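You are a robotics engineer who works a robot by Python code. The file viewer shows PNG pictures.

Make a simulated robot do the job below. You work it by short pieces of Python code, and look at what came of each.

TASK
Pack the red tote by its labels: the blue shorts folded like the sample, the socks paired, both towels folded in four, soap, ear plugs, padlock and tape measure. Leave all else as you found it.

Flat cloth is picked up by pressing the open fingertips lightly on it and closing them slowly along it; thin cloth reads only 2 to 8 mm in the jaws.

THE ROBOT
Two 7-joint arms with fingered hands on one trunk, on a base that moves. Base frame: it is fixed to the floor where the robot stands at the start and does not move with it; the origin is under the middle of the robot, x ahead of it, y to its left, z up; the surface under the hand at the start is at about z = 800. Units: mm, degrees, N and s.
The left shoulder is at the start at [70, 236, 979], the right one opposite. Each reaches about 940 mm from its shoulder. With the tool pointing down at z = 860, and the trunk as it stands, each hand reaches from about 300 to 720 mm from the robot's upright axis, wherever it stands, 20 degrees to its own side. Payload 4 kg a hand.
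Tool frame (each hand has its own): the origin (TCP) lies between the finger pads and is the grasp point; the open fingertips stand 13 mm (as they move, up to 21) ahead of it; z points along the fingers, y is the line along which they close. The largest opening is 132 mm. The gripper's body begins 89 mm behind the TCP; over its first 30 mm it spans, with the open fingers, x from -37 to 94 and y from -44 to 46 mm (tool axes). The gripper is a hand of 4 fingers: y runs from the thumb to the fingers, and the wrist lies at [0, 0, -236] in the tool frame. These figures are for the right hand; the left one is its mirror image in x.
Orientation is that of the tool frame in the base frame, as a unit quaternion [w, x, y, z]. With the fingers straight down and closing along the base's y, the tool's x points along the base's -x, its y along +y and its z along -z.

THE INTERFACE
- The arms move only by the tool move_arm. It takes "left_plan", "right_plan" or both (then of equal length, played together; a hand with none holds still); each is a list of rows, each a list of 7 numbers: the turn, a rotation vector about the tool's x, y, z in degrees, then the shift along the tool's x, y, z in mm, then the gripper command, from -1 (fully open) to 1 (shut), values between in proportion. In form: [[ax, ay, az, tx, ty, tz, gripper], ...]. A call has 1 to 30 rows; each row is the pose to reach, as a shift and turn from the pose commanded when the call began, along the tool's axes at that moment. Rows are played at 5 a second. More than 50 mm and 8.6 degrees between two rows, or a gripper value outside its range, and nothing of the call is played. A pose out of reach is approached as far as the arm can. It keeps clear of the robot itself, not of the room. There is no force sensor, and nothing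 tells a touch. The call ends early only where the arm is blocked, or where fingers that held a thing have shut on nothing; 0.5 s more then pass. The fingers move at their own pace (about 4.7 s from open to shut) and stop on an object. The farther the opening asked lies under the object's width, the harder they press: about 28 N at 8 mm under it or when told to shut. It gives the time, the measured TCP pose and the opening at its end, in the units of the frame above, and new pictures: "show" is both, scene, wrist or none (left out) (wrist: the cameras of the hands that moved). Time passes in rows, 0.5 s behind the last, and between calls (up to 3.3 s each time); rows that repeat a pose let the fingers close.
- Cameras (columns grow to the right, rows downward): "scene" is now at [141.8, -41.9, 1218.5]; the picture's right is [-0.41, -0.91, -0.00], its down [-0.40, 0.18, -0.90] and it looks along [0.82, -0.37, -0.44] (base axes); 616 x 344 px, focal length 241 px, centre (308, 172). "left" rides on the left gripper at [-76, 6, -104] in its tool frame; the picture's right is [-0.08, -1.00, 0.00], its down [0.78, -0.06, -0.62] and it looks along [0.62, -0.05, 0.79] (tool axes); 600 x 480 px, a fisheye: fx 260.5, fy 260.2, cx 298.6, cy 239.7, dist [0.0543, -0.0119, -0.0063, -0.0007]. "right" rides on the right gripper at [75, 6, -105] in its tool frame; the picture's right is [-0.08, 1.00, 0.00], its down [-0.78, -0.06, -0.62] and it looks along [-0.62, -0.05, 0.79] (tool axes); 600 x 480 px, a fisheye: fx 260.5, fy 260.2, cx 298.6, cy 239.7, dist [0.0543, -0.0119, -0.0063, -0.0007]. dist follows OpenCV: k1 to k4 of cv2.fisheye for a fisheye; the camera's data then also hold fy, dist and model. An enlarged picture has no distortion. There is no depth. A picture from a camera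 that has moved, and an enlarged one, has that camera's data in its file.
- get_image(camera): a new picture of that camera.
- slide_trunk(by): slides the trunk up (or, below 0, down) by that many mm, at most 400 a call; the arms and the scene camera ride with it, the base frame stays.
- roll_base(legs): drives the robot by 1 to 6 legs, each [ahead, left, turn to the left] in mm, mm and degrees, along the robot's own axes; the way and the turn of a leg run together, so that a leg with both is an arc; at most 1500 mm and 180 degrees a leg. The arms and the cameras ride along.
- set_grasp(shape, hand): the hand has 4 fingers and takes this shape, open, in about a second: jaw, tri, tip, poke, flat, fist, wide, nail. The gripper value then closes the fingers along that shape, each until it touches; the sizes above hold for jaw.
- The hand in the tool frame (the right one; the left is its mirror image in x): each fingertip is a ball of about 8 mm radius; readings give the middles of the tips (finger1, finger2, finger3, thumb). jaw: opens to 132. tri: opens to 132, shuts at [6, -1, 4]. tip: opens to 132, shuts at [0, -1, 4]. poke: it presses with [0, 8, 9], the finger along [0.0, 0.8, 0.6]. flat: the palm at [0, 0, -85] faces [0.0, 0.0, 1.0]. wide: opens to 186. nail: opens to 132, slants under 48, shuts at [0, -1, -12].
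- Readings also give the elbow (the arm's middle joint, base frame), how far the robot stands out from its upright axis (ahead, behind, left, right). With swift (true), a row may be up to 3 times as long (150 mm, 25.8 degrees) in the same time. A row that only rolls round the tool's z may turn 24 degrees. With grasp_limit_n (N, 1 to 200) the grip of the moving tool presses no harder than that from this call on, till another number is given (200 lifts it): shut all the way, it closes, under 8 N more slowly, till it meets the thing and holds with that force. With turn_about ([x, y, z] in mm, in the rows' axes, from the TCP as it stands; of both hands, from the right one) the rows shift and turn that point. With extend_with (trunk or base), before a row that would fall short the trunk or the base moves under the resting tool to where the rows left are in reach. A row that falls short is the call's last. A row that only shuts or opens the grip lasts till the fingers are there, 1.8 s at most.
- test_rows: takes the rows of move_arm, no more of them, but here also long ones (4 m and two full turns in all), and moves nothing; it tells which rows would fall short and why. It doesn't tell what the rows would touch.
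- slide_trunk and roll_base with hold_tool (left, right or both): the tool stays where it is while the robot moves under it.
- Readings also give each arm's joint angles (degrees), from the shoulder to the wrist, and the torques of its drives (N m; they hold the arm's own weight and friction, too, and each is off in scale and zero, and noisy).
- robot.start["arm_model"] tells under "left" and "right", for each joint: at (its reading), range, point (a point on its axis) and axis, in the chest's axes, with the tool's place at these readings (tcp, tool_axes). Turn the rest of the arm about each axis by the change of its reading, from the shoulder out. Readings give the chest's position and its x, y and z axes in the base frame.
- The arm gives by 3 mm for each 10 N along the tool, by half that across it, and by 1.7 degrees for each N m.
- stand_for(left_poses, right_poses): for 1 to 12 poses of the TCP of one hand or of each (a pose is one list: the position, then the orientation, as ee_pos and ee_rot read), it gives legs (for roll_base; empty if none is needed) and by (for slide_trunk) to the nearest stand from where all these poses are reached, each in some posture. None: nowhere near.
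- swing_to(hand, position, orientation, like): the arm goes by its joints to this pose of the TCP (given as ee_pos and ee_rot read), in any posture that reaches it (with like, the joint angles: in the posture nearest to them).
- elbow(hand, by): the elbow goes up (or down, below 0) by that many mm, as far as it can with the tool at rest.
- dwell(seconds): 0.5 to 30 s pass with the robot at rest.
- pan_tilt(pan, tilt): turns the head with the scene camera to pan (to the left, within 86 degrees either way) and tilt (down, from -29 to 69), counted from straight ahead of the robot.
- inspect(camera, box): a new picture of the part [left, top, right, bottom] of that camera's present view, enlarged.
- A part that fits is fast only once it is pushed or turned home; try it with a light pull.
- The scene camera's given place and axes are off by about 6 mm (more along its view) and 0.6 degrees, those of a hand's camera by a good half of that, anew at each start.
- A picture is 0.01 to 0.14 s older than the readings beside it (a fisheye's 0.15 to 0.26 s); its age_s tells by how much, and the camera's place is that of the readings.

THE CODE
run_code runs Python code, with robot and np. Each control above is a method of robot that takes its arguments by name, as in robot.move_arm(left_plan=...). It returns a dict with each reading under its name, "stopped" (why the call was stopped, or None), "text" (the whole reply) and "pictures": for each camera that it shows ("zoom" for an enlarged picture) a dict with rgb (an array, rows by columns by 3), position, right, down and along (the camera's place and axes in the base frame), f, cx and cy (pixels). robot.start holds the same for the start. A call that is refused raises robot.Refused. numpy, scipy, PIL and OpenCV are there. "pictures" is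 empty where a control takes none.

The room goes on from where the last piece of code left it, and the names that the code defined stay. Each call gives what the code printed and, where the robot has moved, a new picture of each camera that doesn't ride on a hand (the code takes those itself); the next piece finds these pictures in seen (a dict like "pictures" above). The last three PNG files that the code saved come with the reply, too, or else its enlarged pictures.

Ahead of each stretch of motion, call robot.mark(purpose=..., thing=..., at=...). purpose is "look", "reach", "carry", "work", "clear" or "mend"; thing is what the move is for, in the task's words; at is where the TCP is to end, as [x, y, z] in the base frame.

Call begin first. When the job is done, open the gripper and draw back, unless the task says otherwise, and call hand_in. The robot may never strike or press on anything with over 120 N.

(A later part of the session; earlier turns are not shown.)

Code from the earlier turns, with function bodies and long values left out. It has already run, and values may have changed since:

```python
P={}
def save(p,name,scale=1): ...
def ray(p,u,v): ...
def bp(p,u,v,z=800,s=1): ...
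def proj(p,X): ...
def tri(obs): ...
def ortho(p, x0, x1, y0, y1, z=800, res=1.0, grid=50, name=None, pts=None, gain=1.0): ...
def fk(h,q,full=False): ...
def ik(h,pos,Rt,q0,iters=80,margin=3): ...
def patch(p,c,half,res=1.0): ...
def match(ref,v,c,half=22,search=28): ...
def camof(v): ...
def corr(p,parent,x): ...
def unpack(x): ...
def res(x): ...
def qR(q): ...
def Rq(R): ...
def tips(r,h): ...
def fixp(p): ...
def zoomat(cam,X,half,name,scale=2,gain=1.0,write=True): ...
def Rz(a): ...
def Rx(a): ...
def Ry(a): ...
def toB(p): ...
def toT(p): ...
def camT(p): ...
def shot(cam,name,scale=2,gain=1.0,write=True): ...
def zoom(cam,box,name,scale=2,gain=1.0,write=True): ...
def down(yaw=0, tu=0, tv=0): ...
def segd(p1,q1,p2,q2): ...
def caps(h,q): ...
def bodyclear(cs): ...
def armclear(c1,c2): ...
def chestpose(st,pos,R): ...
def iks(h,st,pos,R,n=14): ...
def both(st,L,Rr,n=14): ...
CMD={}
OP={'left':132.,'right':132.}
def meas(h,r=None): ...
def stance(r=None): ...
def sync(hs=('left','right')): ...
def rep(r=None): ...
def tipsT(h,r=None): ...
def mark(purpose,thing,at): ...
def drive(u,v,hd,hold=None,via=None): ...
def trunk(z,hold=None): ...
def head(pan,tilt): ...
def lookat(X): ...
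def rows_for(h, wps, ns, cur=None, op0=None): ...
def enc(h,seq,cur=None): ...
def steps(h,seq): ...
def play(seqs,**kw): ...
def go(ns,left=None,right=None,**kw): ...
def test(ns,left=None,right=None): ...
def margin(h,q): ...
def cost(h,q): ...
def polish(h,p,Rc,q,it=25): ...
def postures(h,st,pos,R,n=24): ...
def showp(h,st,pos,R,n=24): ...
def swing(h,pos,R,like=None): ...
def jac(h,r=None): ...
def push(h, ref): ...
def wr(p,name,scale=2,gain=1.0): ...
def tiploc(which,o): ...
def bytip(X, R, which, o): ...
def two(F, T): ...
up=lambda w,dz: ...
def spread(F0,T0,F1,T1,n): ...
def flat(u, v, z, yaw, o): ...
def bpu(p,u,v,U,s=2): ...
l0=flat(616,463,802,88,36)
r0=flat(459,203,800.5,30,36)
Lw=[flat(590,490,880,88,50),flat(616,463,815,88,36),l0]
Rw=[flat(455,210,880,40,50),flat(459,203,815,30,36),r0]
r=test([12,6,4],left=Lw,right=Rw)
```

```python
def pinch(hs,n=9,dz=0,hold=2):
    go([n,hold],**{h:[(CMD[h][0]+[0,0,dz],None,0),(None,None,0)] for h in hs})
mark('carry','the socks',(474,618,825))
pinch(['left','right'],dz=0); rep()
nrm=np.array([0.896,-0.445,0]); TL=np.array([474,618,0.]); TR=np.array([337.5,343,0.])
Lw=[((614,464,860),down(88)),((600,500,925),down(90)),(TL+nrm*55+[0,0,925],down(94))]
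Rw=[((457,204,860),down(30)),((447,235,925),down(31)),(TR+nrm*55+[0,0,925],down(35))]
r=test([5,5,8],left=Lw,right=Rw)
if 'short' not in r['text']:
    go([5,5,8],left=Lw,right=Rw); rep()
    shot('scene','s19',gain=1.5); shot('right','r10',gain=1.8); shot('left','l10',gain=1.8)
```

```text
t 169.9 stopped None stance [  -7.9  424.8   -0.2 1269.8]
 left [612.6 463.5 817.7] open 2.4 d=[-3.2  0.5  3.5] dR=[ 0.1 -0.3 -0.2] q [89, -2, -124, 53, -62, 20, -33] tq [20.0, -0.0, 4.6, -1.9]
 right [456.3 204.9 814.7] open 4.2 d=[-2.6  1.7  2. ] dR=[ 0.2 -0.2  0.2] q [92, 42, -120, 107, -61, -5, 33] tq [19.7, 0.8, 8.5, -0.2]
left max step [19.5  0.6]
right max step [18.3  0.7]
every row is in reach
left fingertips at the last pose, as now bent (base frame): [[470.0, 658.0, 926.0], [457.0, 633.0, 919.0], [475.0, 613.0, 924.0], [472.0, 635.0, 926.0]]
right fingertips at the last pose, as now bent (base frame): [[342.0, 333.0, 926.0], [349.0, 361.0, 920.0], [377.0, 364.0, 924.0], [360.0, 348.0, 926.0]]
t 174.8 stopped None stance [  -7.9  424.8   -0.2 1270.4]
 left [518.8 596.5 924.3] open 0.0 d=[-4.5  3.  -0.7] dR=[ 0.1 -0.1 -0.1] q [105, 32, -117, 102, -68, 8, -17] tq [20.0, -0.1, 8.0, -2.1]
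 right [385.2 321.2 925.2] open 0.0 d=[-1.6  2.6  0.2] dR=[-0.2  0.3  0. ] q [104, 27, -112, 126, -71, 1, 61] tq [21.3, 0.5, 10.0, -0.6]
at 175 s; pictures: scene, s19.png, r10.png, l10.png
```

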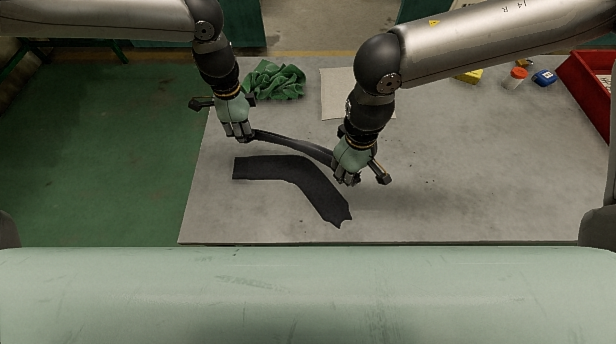

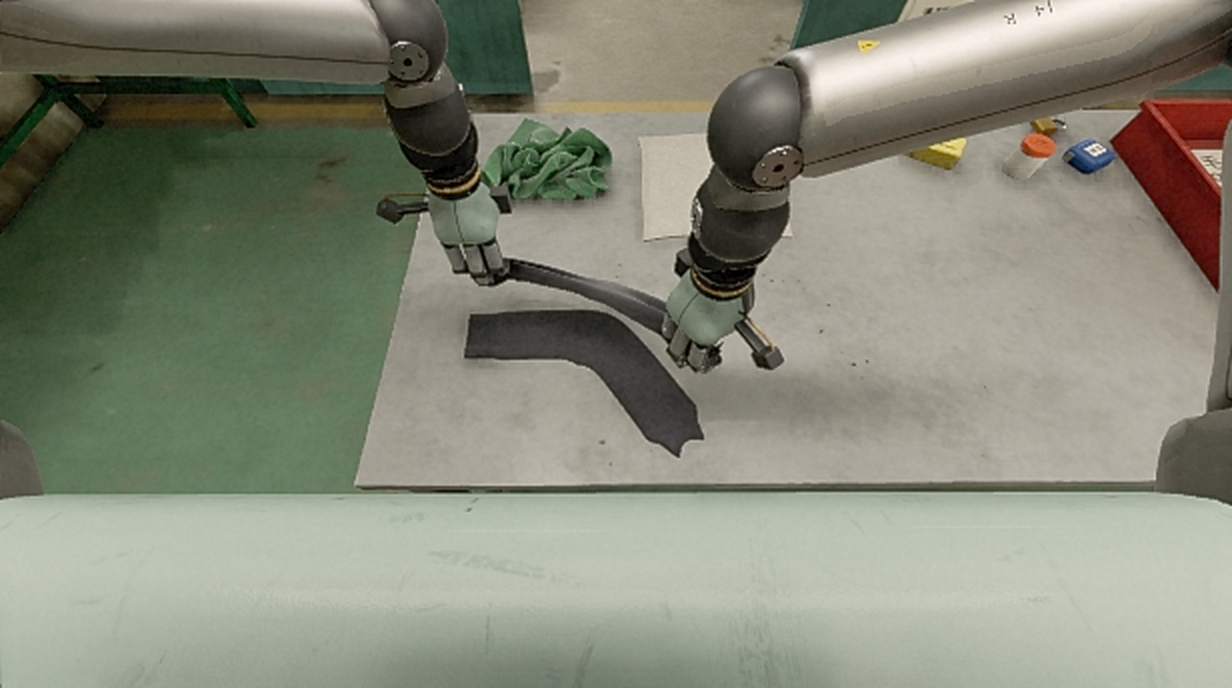

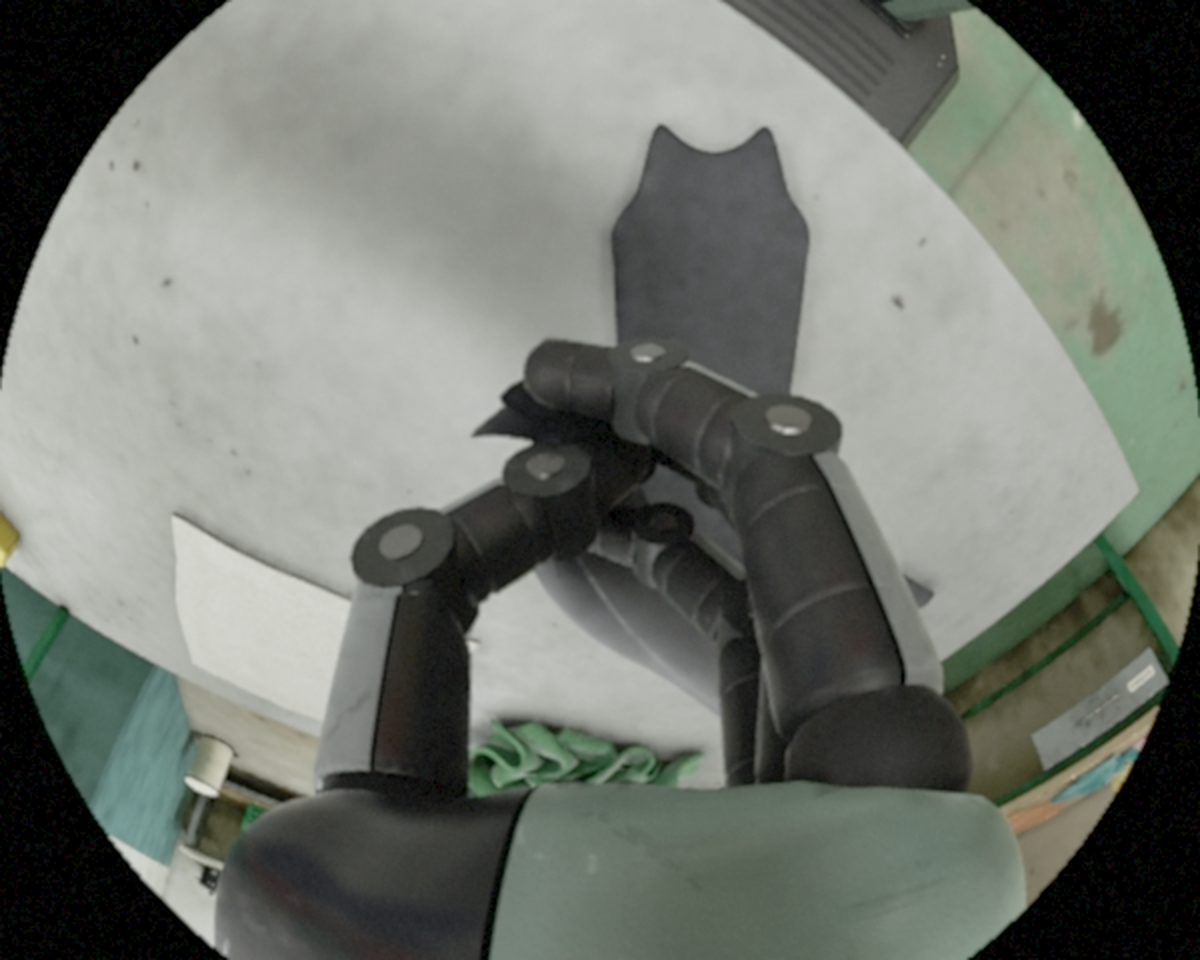

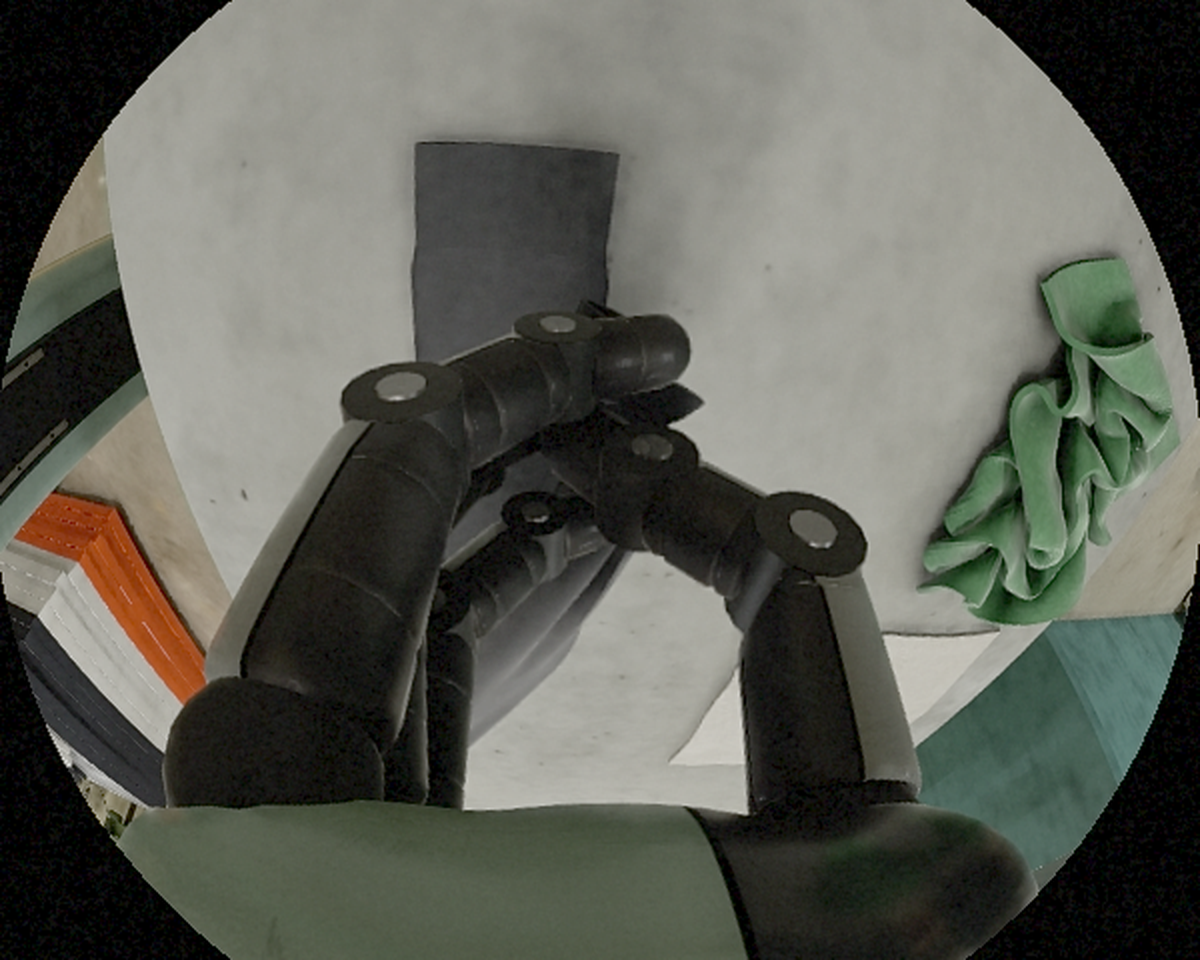

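```python
P['gl1']=P['l10']
pts=[(62,895),(42,868),(15,840),(0,823)]
Lw=[(TL+nrm*a+[0,0,z],down(94)) for a,z in pts]; Rw=[(TR+nrm*a+[0,0,z-2],down(35)) for a,z in pts]
go([3,4,4,4],left=Lw,right=Rw); rep()
shot('scene','s19',gain=1.5); zoomat('scene',(440,470,810),260,'za',gain=2.2); shot('left','l10',gain=1.8)
```

```text
t 178.4 stopped None stance [  -7.9  424.8   -0.2 1269.6]
 left [469.7 621.3 823.3] open 0.0 d=[-4.3  3.3  0.3] dR=[-0.  -0.2 -0.1] q [95, 36, -123, 106, -60, -4, -18] tq [17.3, 0.2, 6.8, -0.2]
 right [335.  345.8 821.9] open 0.0 d=[-2.5  2.8  0.9] dR=[-0.3  0.3 -0.1] q [90, 19, -119, 123, -66, -15, 66] tq [20.8, 1.5, 8.6, 1.0]
at 179 s; pictures: scene, s19.png, za.png, l10.png
```

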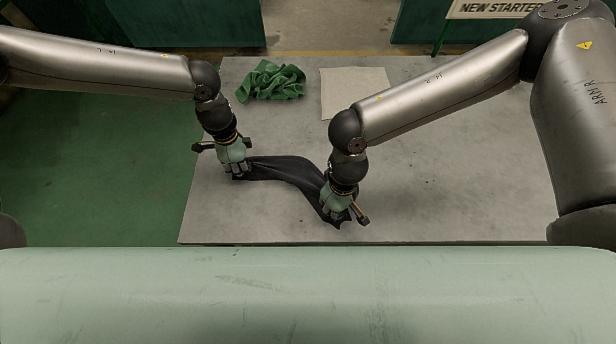

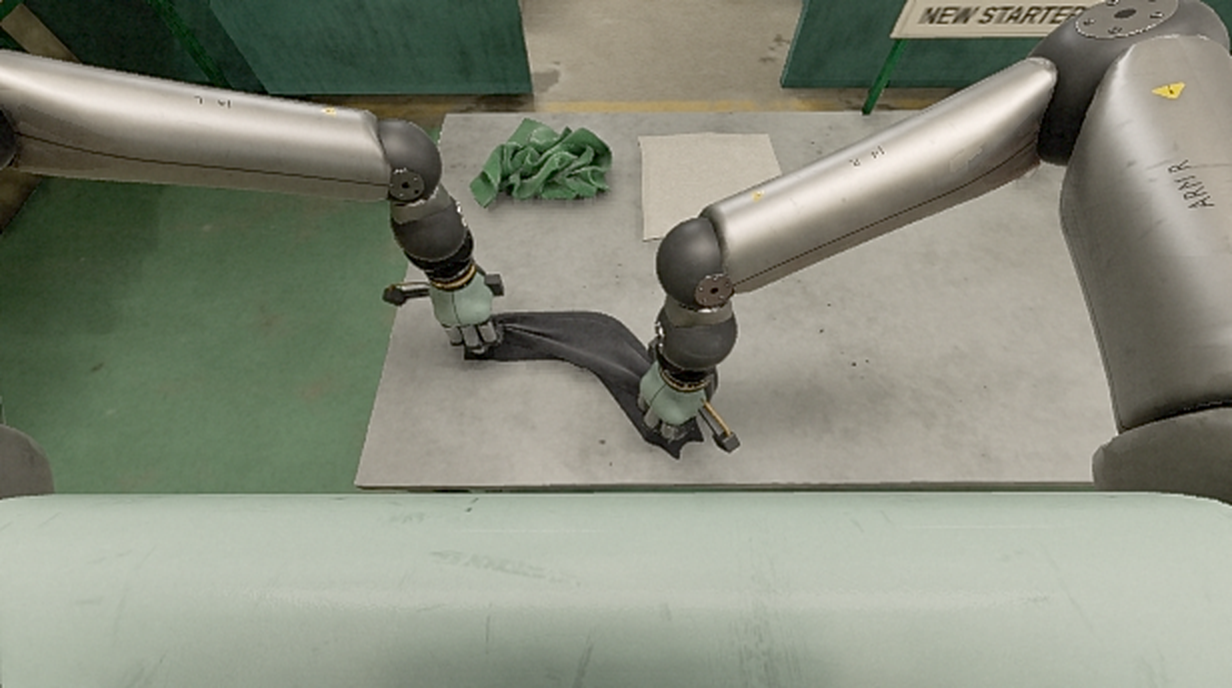

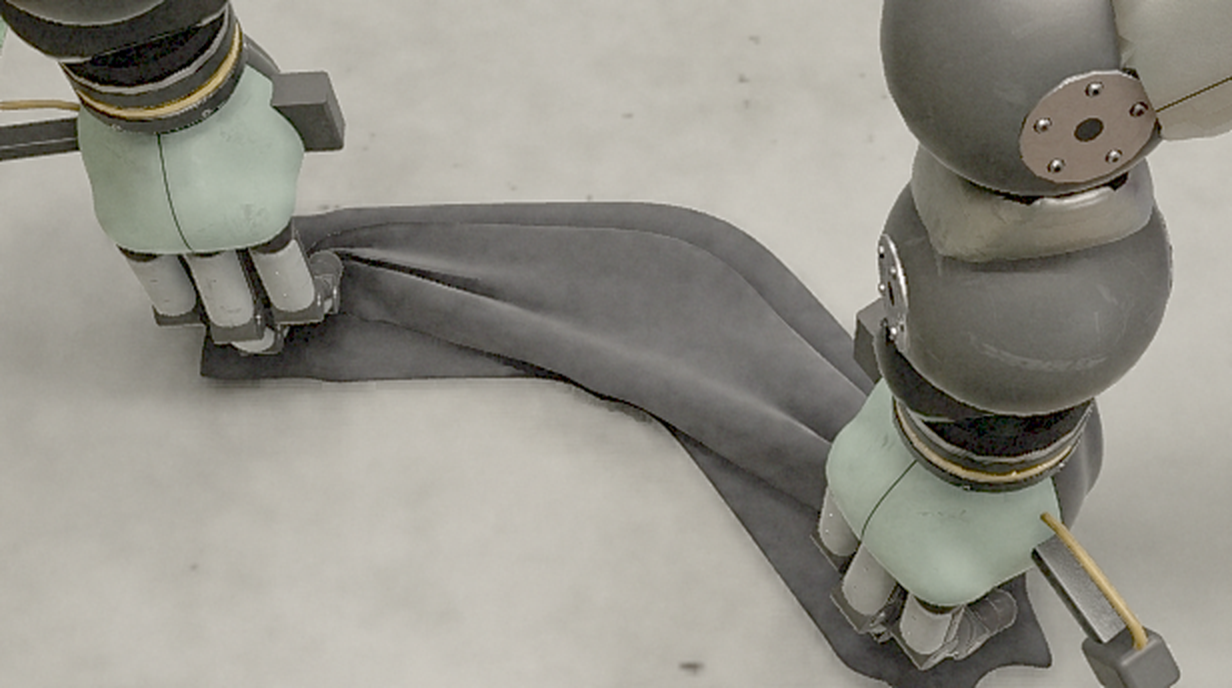

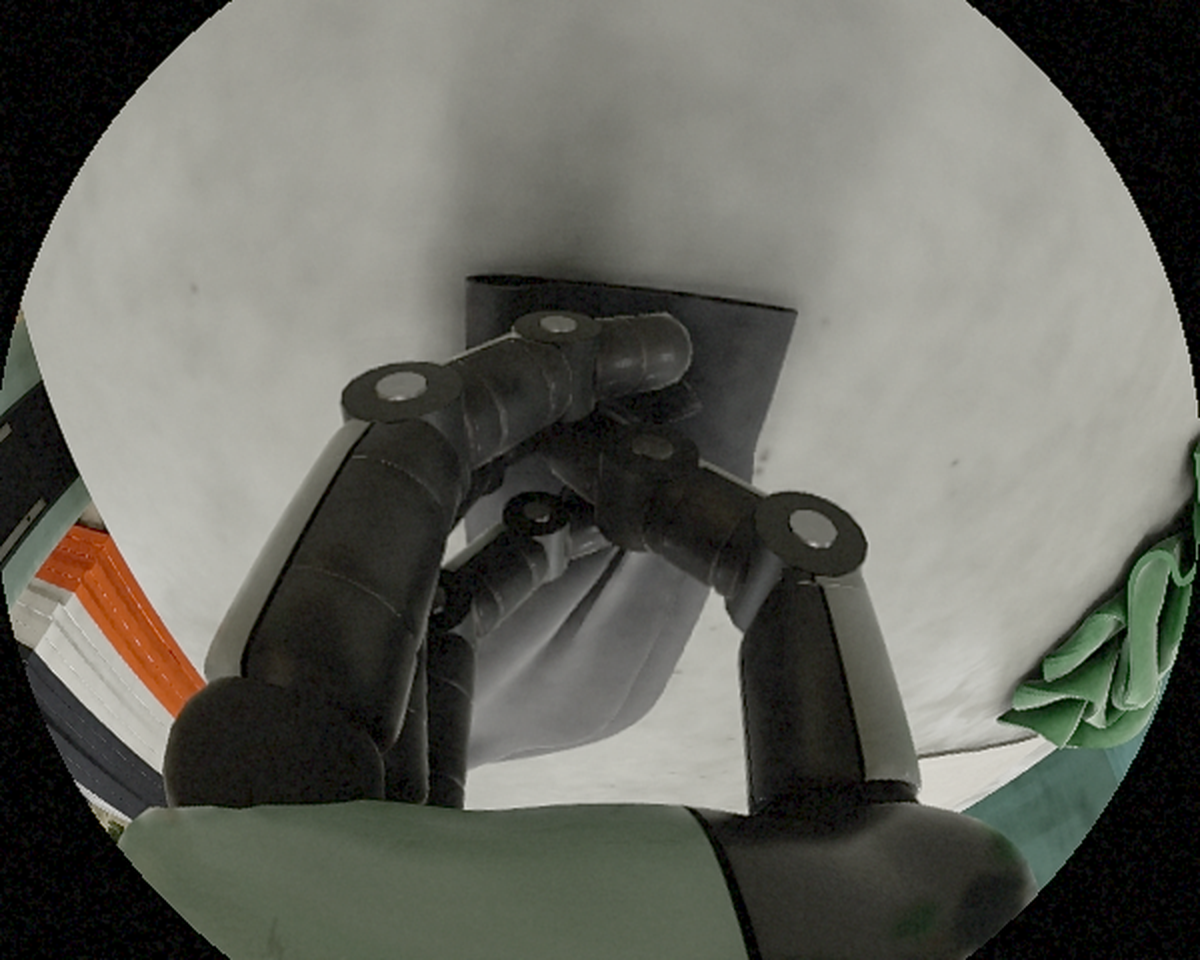

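```python
mark('clear','the socks',(480,640,900))
OP['left']=OP['right']=1
go([10,3,6],left=[(TL+[2,0,822],down(94),55),(TL+[2,0,845],None,58),((500,670,930),down(90),58)],right=[(TR+[1,0,820],down(35),55),(TR+[1,0,843],None,58),((400,260,930),down(50),50)]); rep()
zoomat('scene',(440,470,810),260,'za',gain=2.2); ortho('za',260,560,270,690,z=807,res=0.5,name='oa',gain=2.0); shot('left','l10',gain=1.8)
```

```text
t 187.4 stopped None stance [  -7.9  424.8   -0.2 1269.9]
 left [495.2 672.7 929.2] open 57.4 d=[-4.8  2.7 -0.8] dR=[-0.2  0.1  0.1] q [109, 44, -121, 108, -69, 7, -27] tq [17.6, -2.7, 8.3, -1.5]
 right [397.8 262.7 931. ] open 49.2 d=[-2.2  2.7  1. ] dR=[-0.1 -0.   0. ] q [107, 37, -116, 128, -69, 2, 38] tq [19.8, -0.1, 9.6, -1.0]
at 187 s; pictures: scene, za.png, oa.png, l10.png
```

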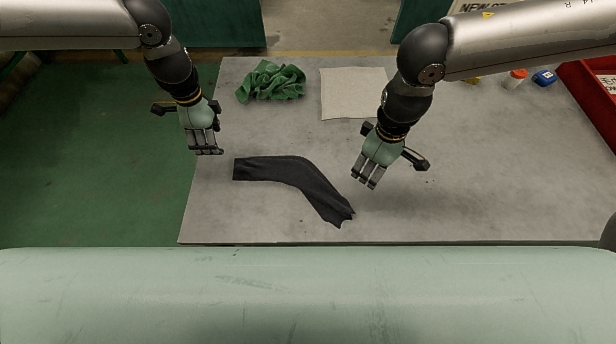

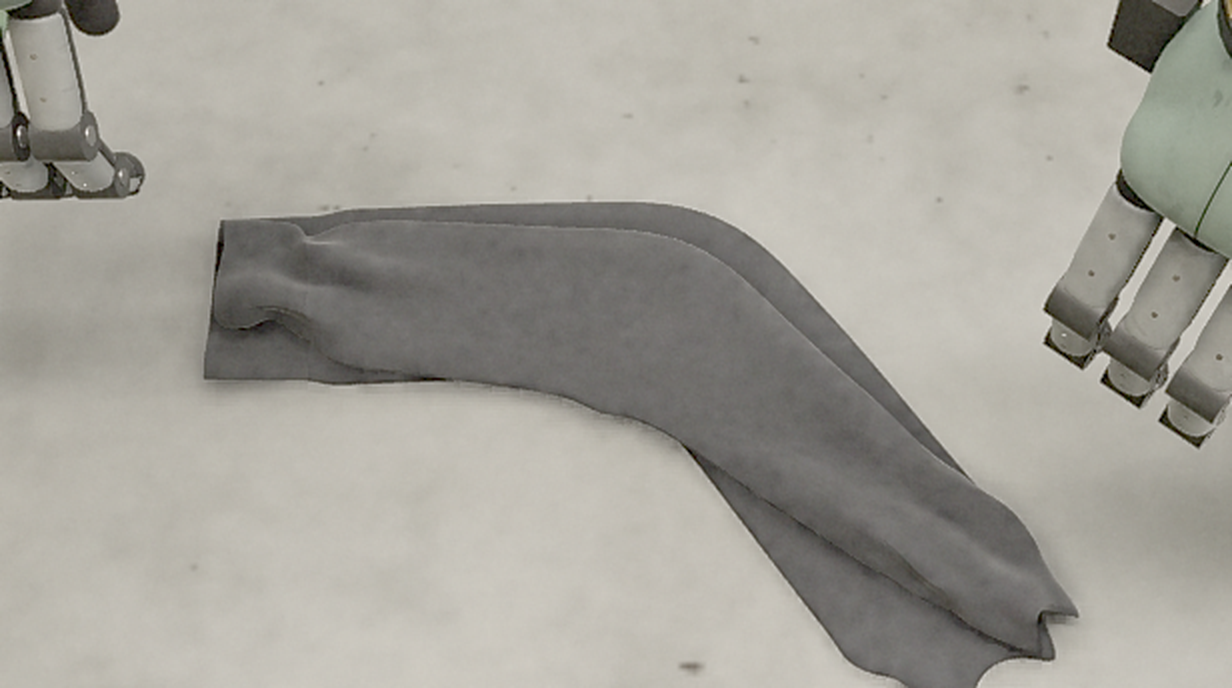

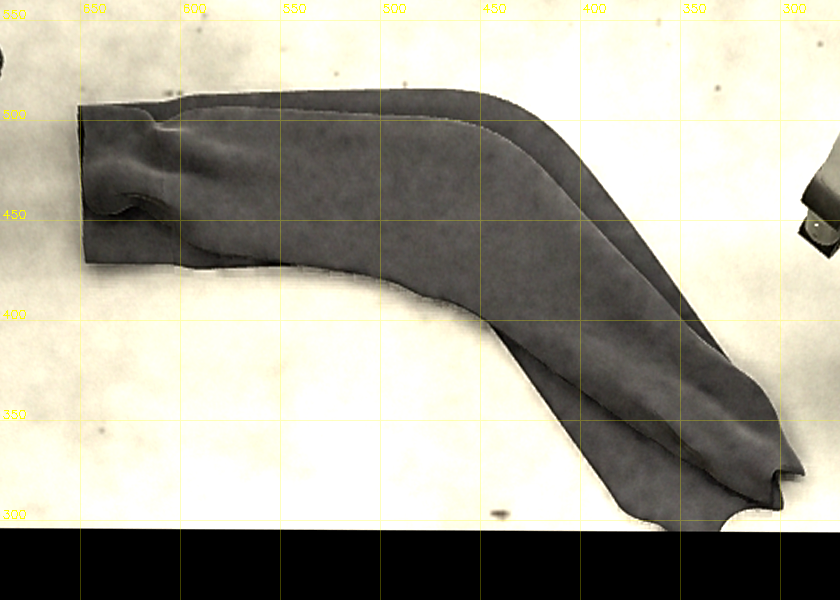

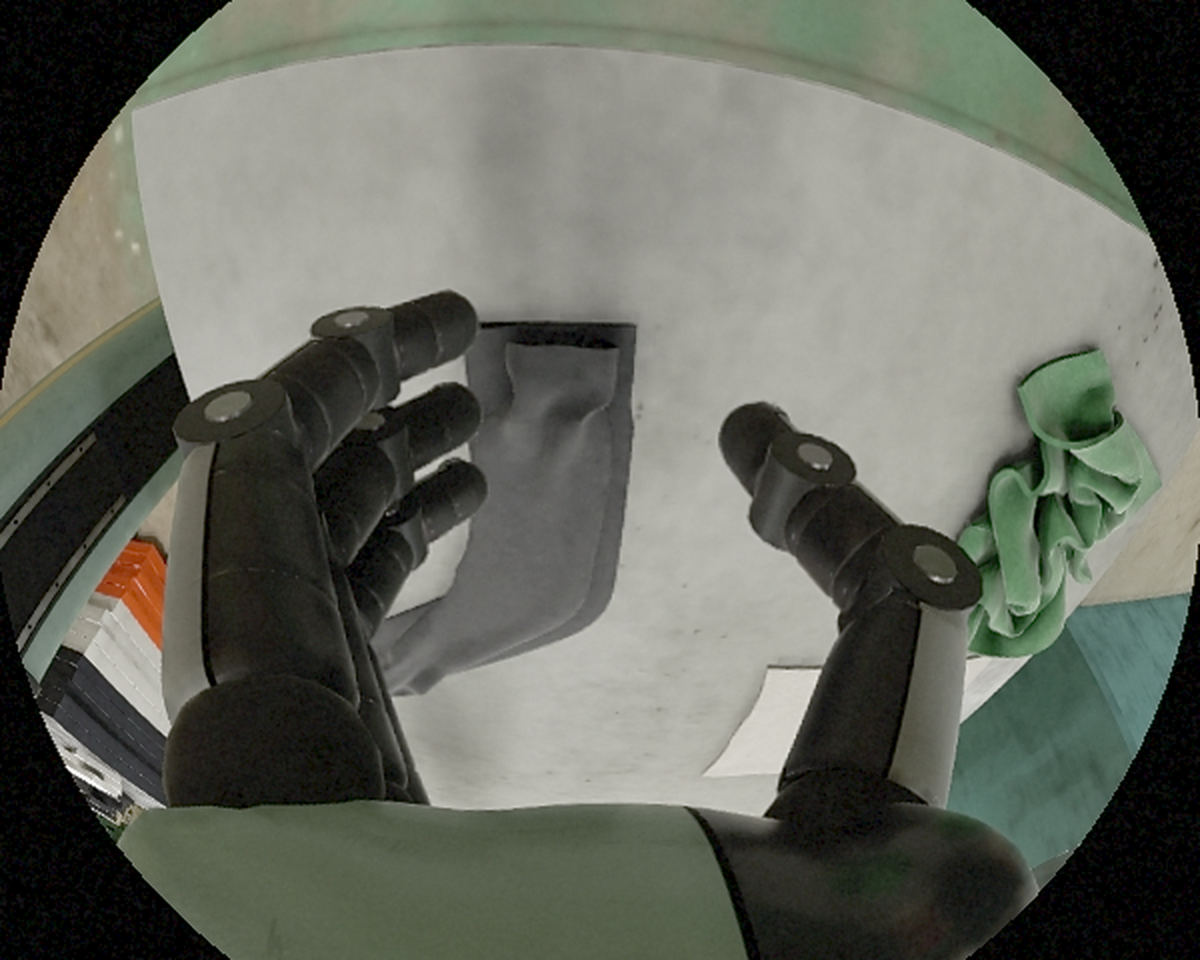

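```python
st=stance()
o,d1=ray(P['l10'],80/2,355/2); o,d2=ray(P['l10'],95/2,495/2)
o=Rz(st[2]).T@(o-[st[0],st[1],0]); d1=Rz(st[2]).T@d1; d2=Rz(st[2]).T@d2
s1=d1[1]/d1[0]; s2=d2[1]/d2[0]; dx=-2*o[1]/(s1+s2); print('column front x',o[0]+dx,'half width',o[1]+s1*dx)
P['gl2']=P['l10']
r0=flat(455,446,803,153,48)
Rw=[flat(440,380,900,115,50),flat(455,446,830,153,48),r0]
r=test([11,8,5],right=Rw)
if 'short' not in r['text']:
    mark('reach','the socks',r0[0])
    go([11,8,5],right=Rw); rep(); print(tipsT('right')-[0,0,8])
    shot('right','r10',gain=1.8)
```

```text
column front x -173.38763609084458 half width 90.18607774624974
right max step [15.   6.5]
every row is in reach
right fingertips at the last pose, as now bent (base frame): [[425.0, 443.0, 812.0], [403.0, 452.0, 812.0], [382.0, 461.0, 811.0], [429.0, 514.0, 810.0]]
t 192.6 stopped None stance [  -7.9  424.8   -0.2 1269.7]
 left [494.9 673.2 929.6] open 57.4 d=[-5.1  3.2 -0.4] dR=[-0.2  0.1  0.1] q [109, 44, -121, 108, -69, 7, -27] tq [16.9, -2.8, 8.2, -1.6]
 right [453.2 450.2 817.8] open 47.8 d=[-1.7  4.5  2.6] dR=[ 0.4 -0.1  0.1] q [97, -2, -126, 92, -55, 7, -60] tq [21.7, 2.2, 7.4, -1.2]
[[459.1 412.8 805.6]
 [438.8 421.7 806. ]
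 [418.8 432.8 805.1]
 [469.5 480.6 804.9]]
at 193 s; pictures: scene, r10.png
```

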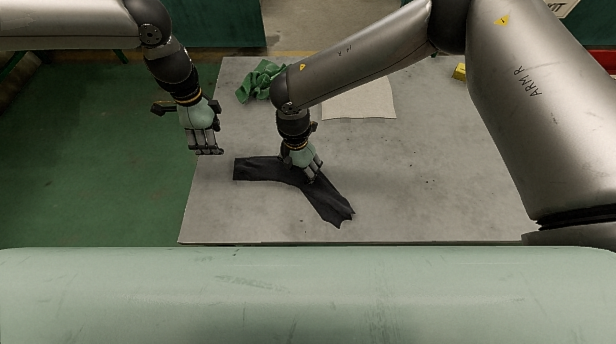

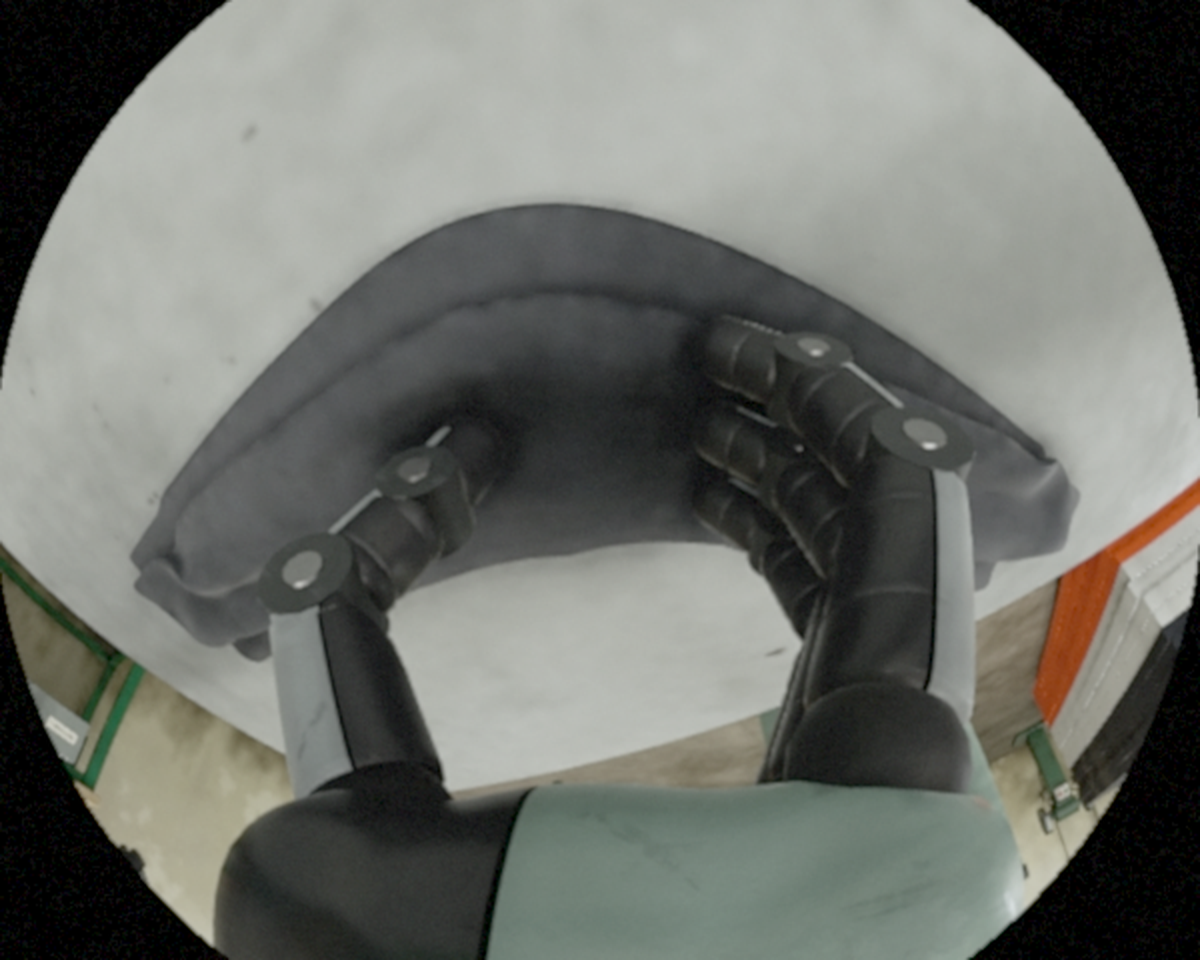

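```python
mark('carry','the socks',(715,-1010,828))
go([11,3],right=[(CMD['right'][0]+[0,0,-1],down(153),0),(None,None,0)]); rep()
Rw=[((455,446,900),down(153)),((470,400,1030),down(145)),((540,260,1130),down(105))]
r=test([8,8,10],right=Rw)
if 'short' not in r['text']:
    go([8,8,10],right=Rw); rep()
    shot('scene','s20',gain=1.8); shot('right','r10',gain=1.8)
```

```text
t 195.6 stopped None stance [  -7.9  424.8   -0.2 1269.6]
 left [495.2 673.4 929.2] open 57.4 d=[-4.8  3.4 -0.8] dR=[-0.2  0.1  0.1] q [109, 44, -121, 108, -69, 7, -27] tq [17.4, -2.6, 8.4, -1.1]
 right [452.3 449.4 816.4] open 8.8 d=[-2.6  3.6  2.2] dR=[-0.2  0.3  0.2] q [97, -1, -126, 93, -54, 6, -60] tq [22.0, 1.4, 7.7, -1.1]
right max step [21.8  5.6]
every row is in reach
right fingertips at the last pose, as now bent (base frame): [[516.0, 280.0, 1128.0], [502.0, 300.0, 1126.0], [504.0, 325.0, 1129.0], [521.0, 306.0, 1131.0]]
t 201.3 stopped None stance [  -7.9  424.8   -0.2 1269.7]
 left [495.1 672.8 929.4] open 57.4 d=[-4.9  2.8 -0.6] dR=[-0.2  0.1  0.1] q [109, 44, -121, 108, -69, 7, -27] tq [17.9, -2.2, 8.5, -1.5]
 right [ 537.2  263.2 1130.4] open 3.6 d=[-2.8  3.2  0.4] dR=[ 0.1 -0.1  0.2] q [134, 24, -125, 97, -71, 37, -39] tq [23.0, 0.2, 9.4, -4.4]
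at 202 s; pictures: scene, s20.png, r10.png
```

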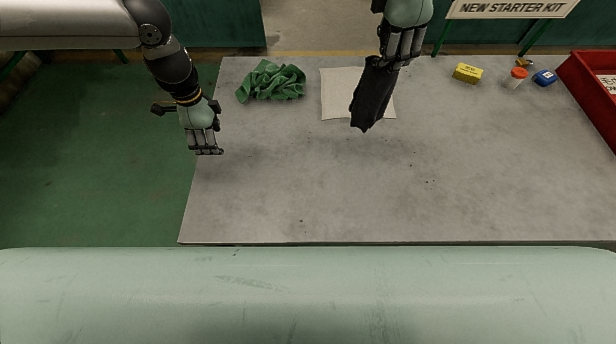

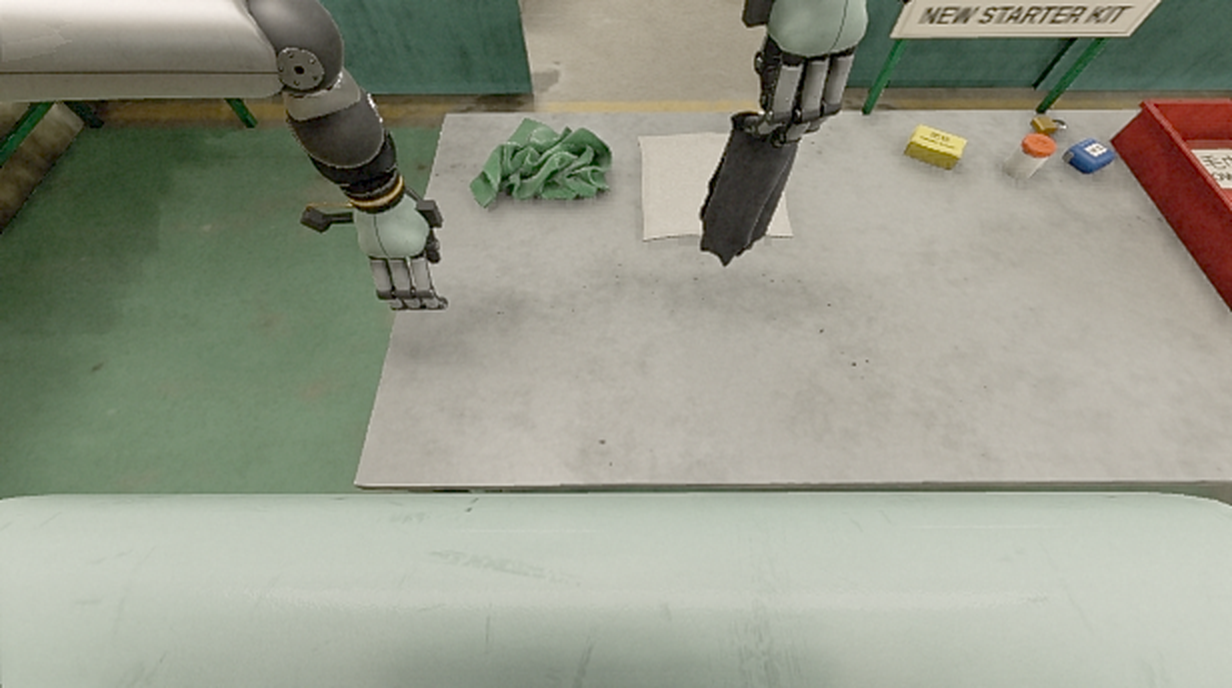

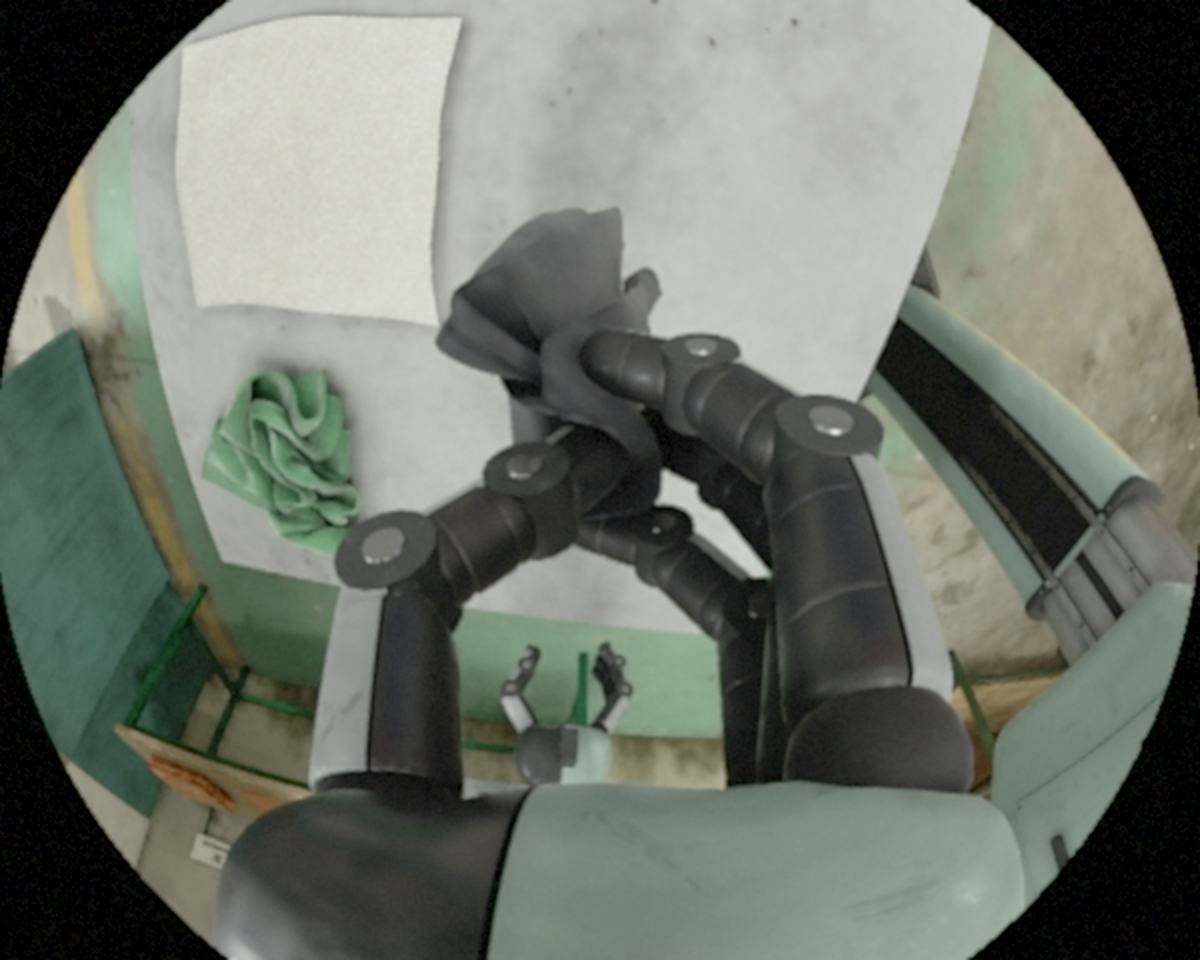

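```python
drive(170,-850,0,via=[(20,150,0)]); sync(); rep()
shot('scene','s21',gain=1.8)
zoomat('scene',(720,-1010,1020),170,'za',gain=2.4); shot('right','r10',gain=1.8)
```

```text
t 220.6 stopped None stance [ 172.9 -848.9    0.2 1269.7]
 left [ 678.4 -604.8  929.5] open 57.4 d=[0. 0. 0.] dR=[0. 0. 0.] q [109, 44, -121, 108, -69, 7, -27] tq [18.1, -1.5, 7.9, -1.2]
 right [  723.5 -1013.9  1130.1] open 3.2 d=[0. 0. 0.] dR=[0. 0. 0.] q [134, 24, -125, 97, -71, 37, -39] tq [24.0, -0.3, 9.8, -4.0]
at 222 s; pictures: scene, s21.png, za.png, r10.png
```

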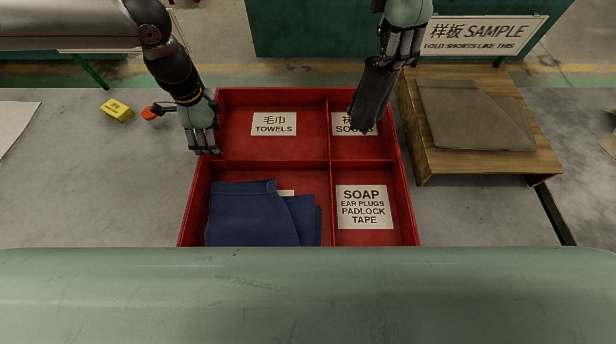

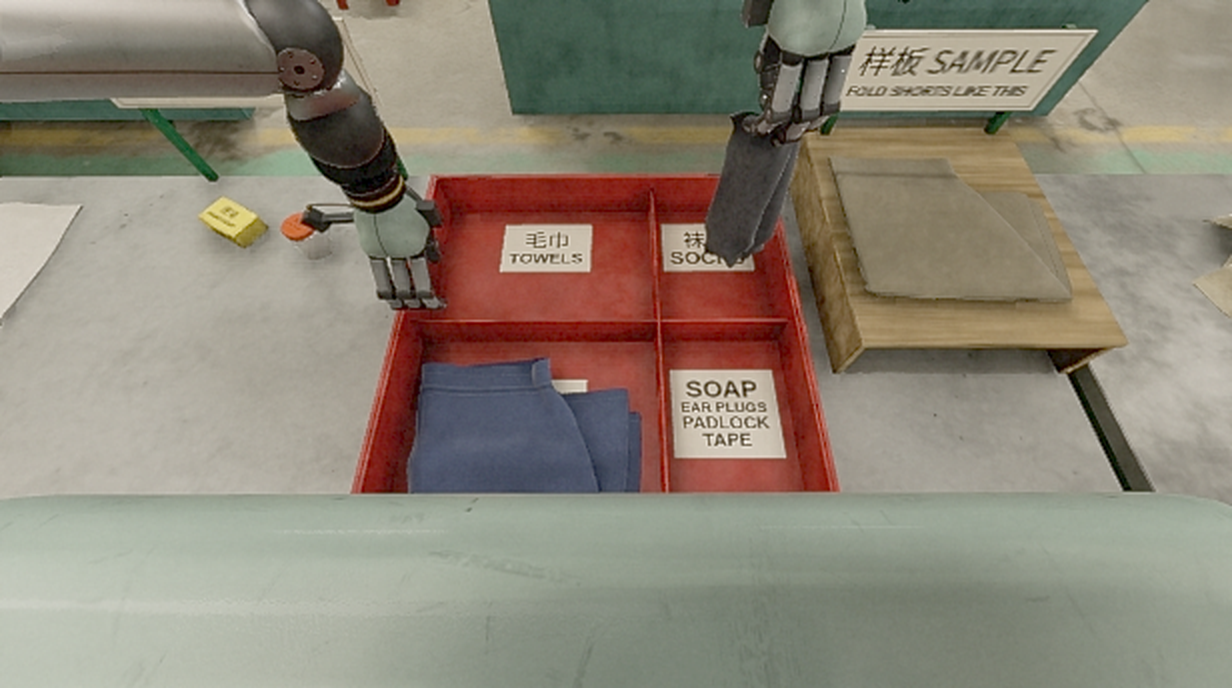

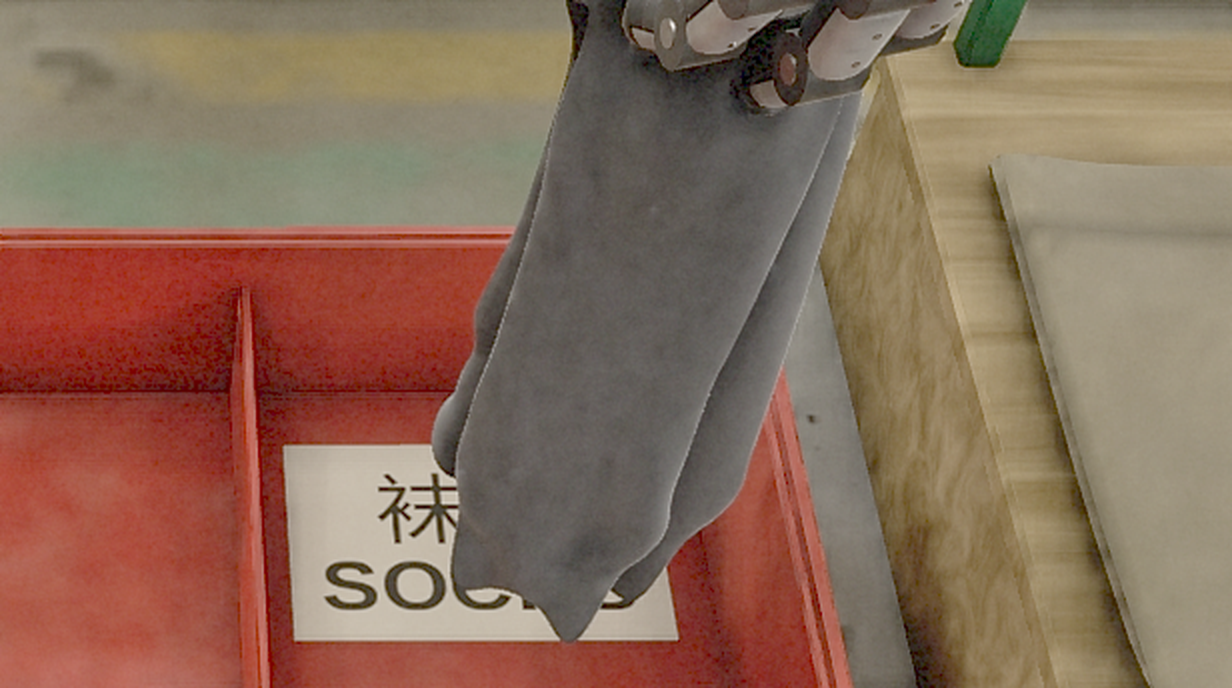

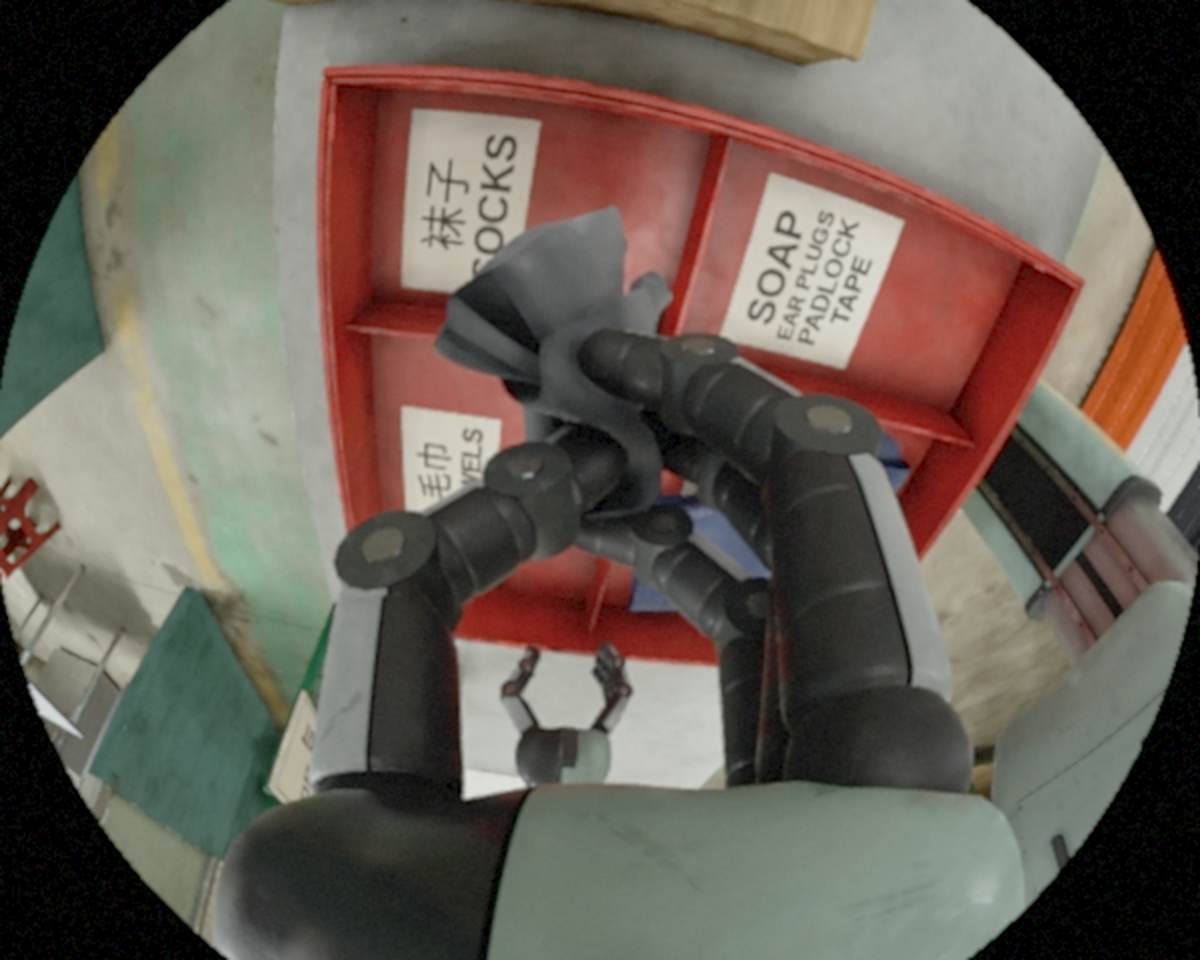

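```python
Rw=[((835,-1018,1090),down(98,tu=12)),((858,-1018,1022),down(95,tu=12)),((830,-1018,990),down(95,tu=8)),((785,-1017,935),down(95)),((738,-1015,872),down(95)),((720,-1014,834),down(95))]
ns=[7,4,3,5,6,4]
r=test(ns,right=Rw)
if 'short' not in r['text']:
    go(ns,right=Rw); rep()
    shot('scene','s21',gain=1.8); shot('right','r10',gain=1.8)
```

```text
right max step [21.7  3. ]
every row is in reach
right fingertips at the last pose, as now bent (base frame): [[796.0, -977.0, 831.0], [781.0, -957.0, 827.0], [797.0, -931.0, 834.0], [799.0, -954.0, 835.0]]
t 231.8 stopped None stance [ 172.9 -848.5    0.2 1269.4]
 left [ 678.1 -602.8  929.4] open 57.4 d=[-0.3  2.  -0.1] dR=[-0.2  0.   0. ] q [109, 44, -121, 108, -69, 7, -27] tq [17.8, -2.2, 8.0, -1.4]
 right [  719.6 -1013.2   834.9] open 2.0 d=[-0.4  0.8  0.9] dR=[-0.1  0.1 -0. ] q [98, 25, -125, 92, -58, 6, -28] tq [25.0, 1.4, 9.1, -1.6]
at 232 s; pictures: scene, s21.png, r10.png
```

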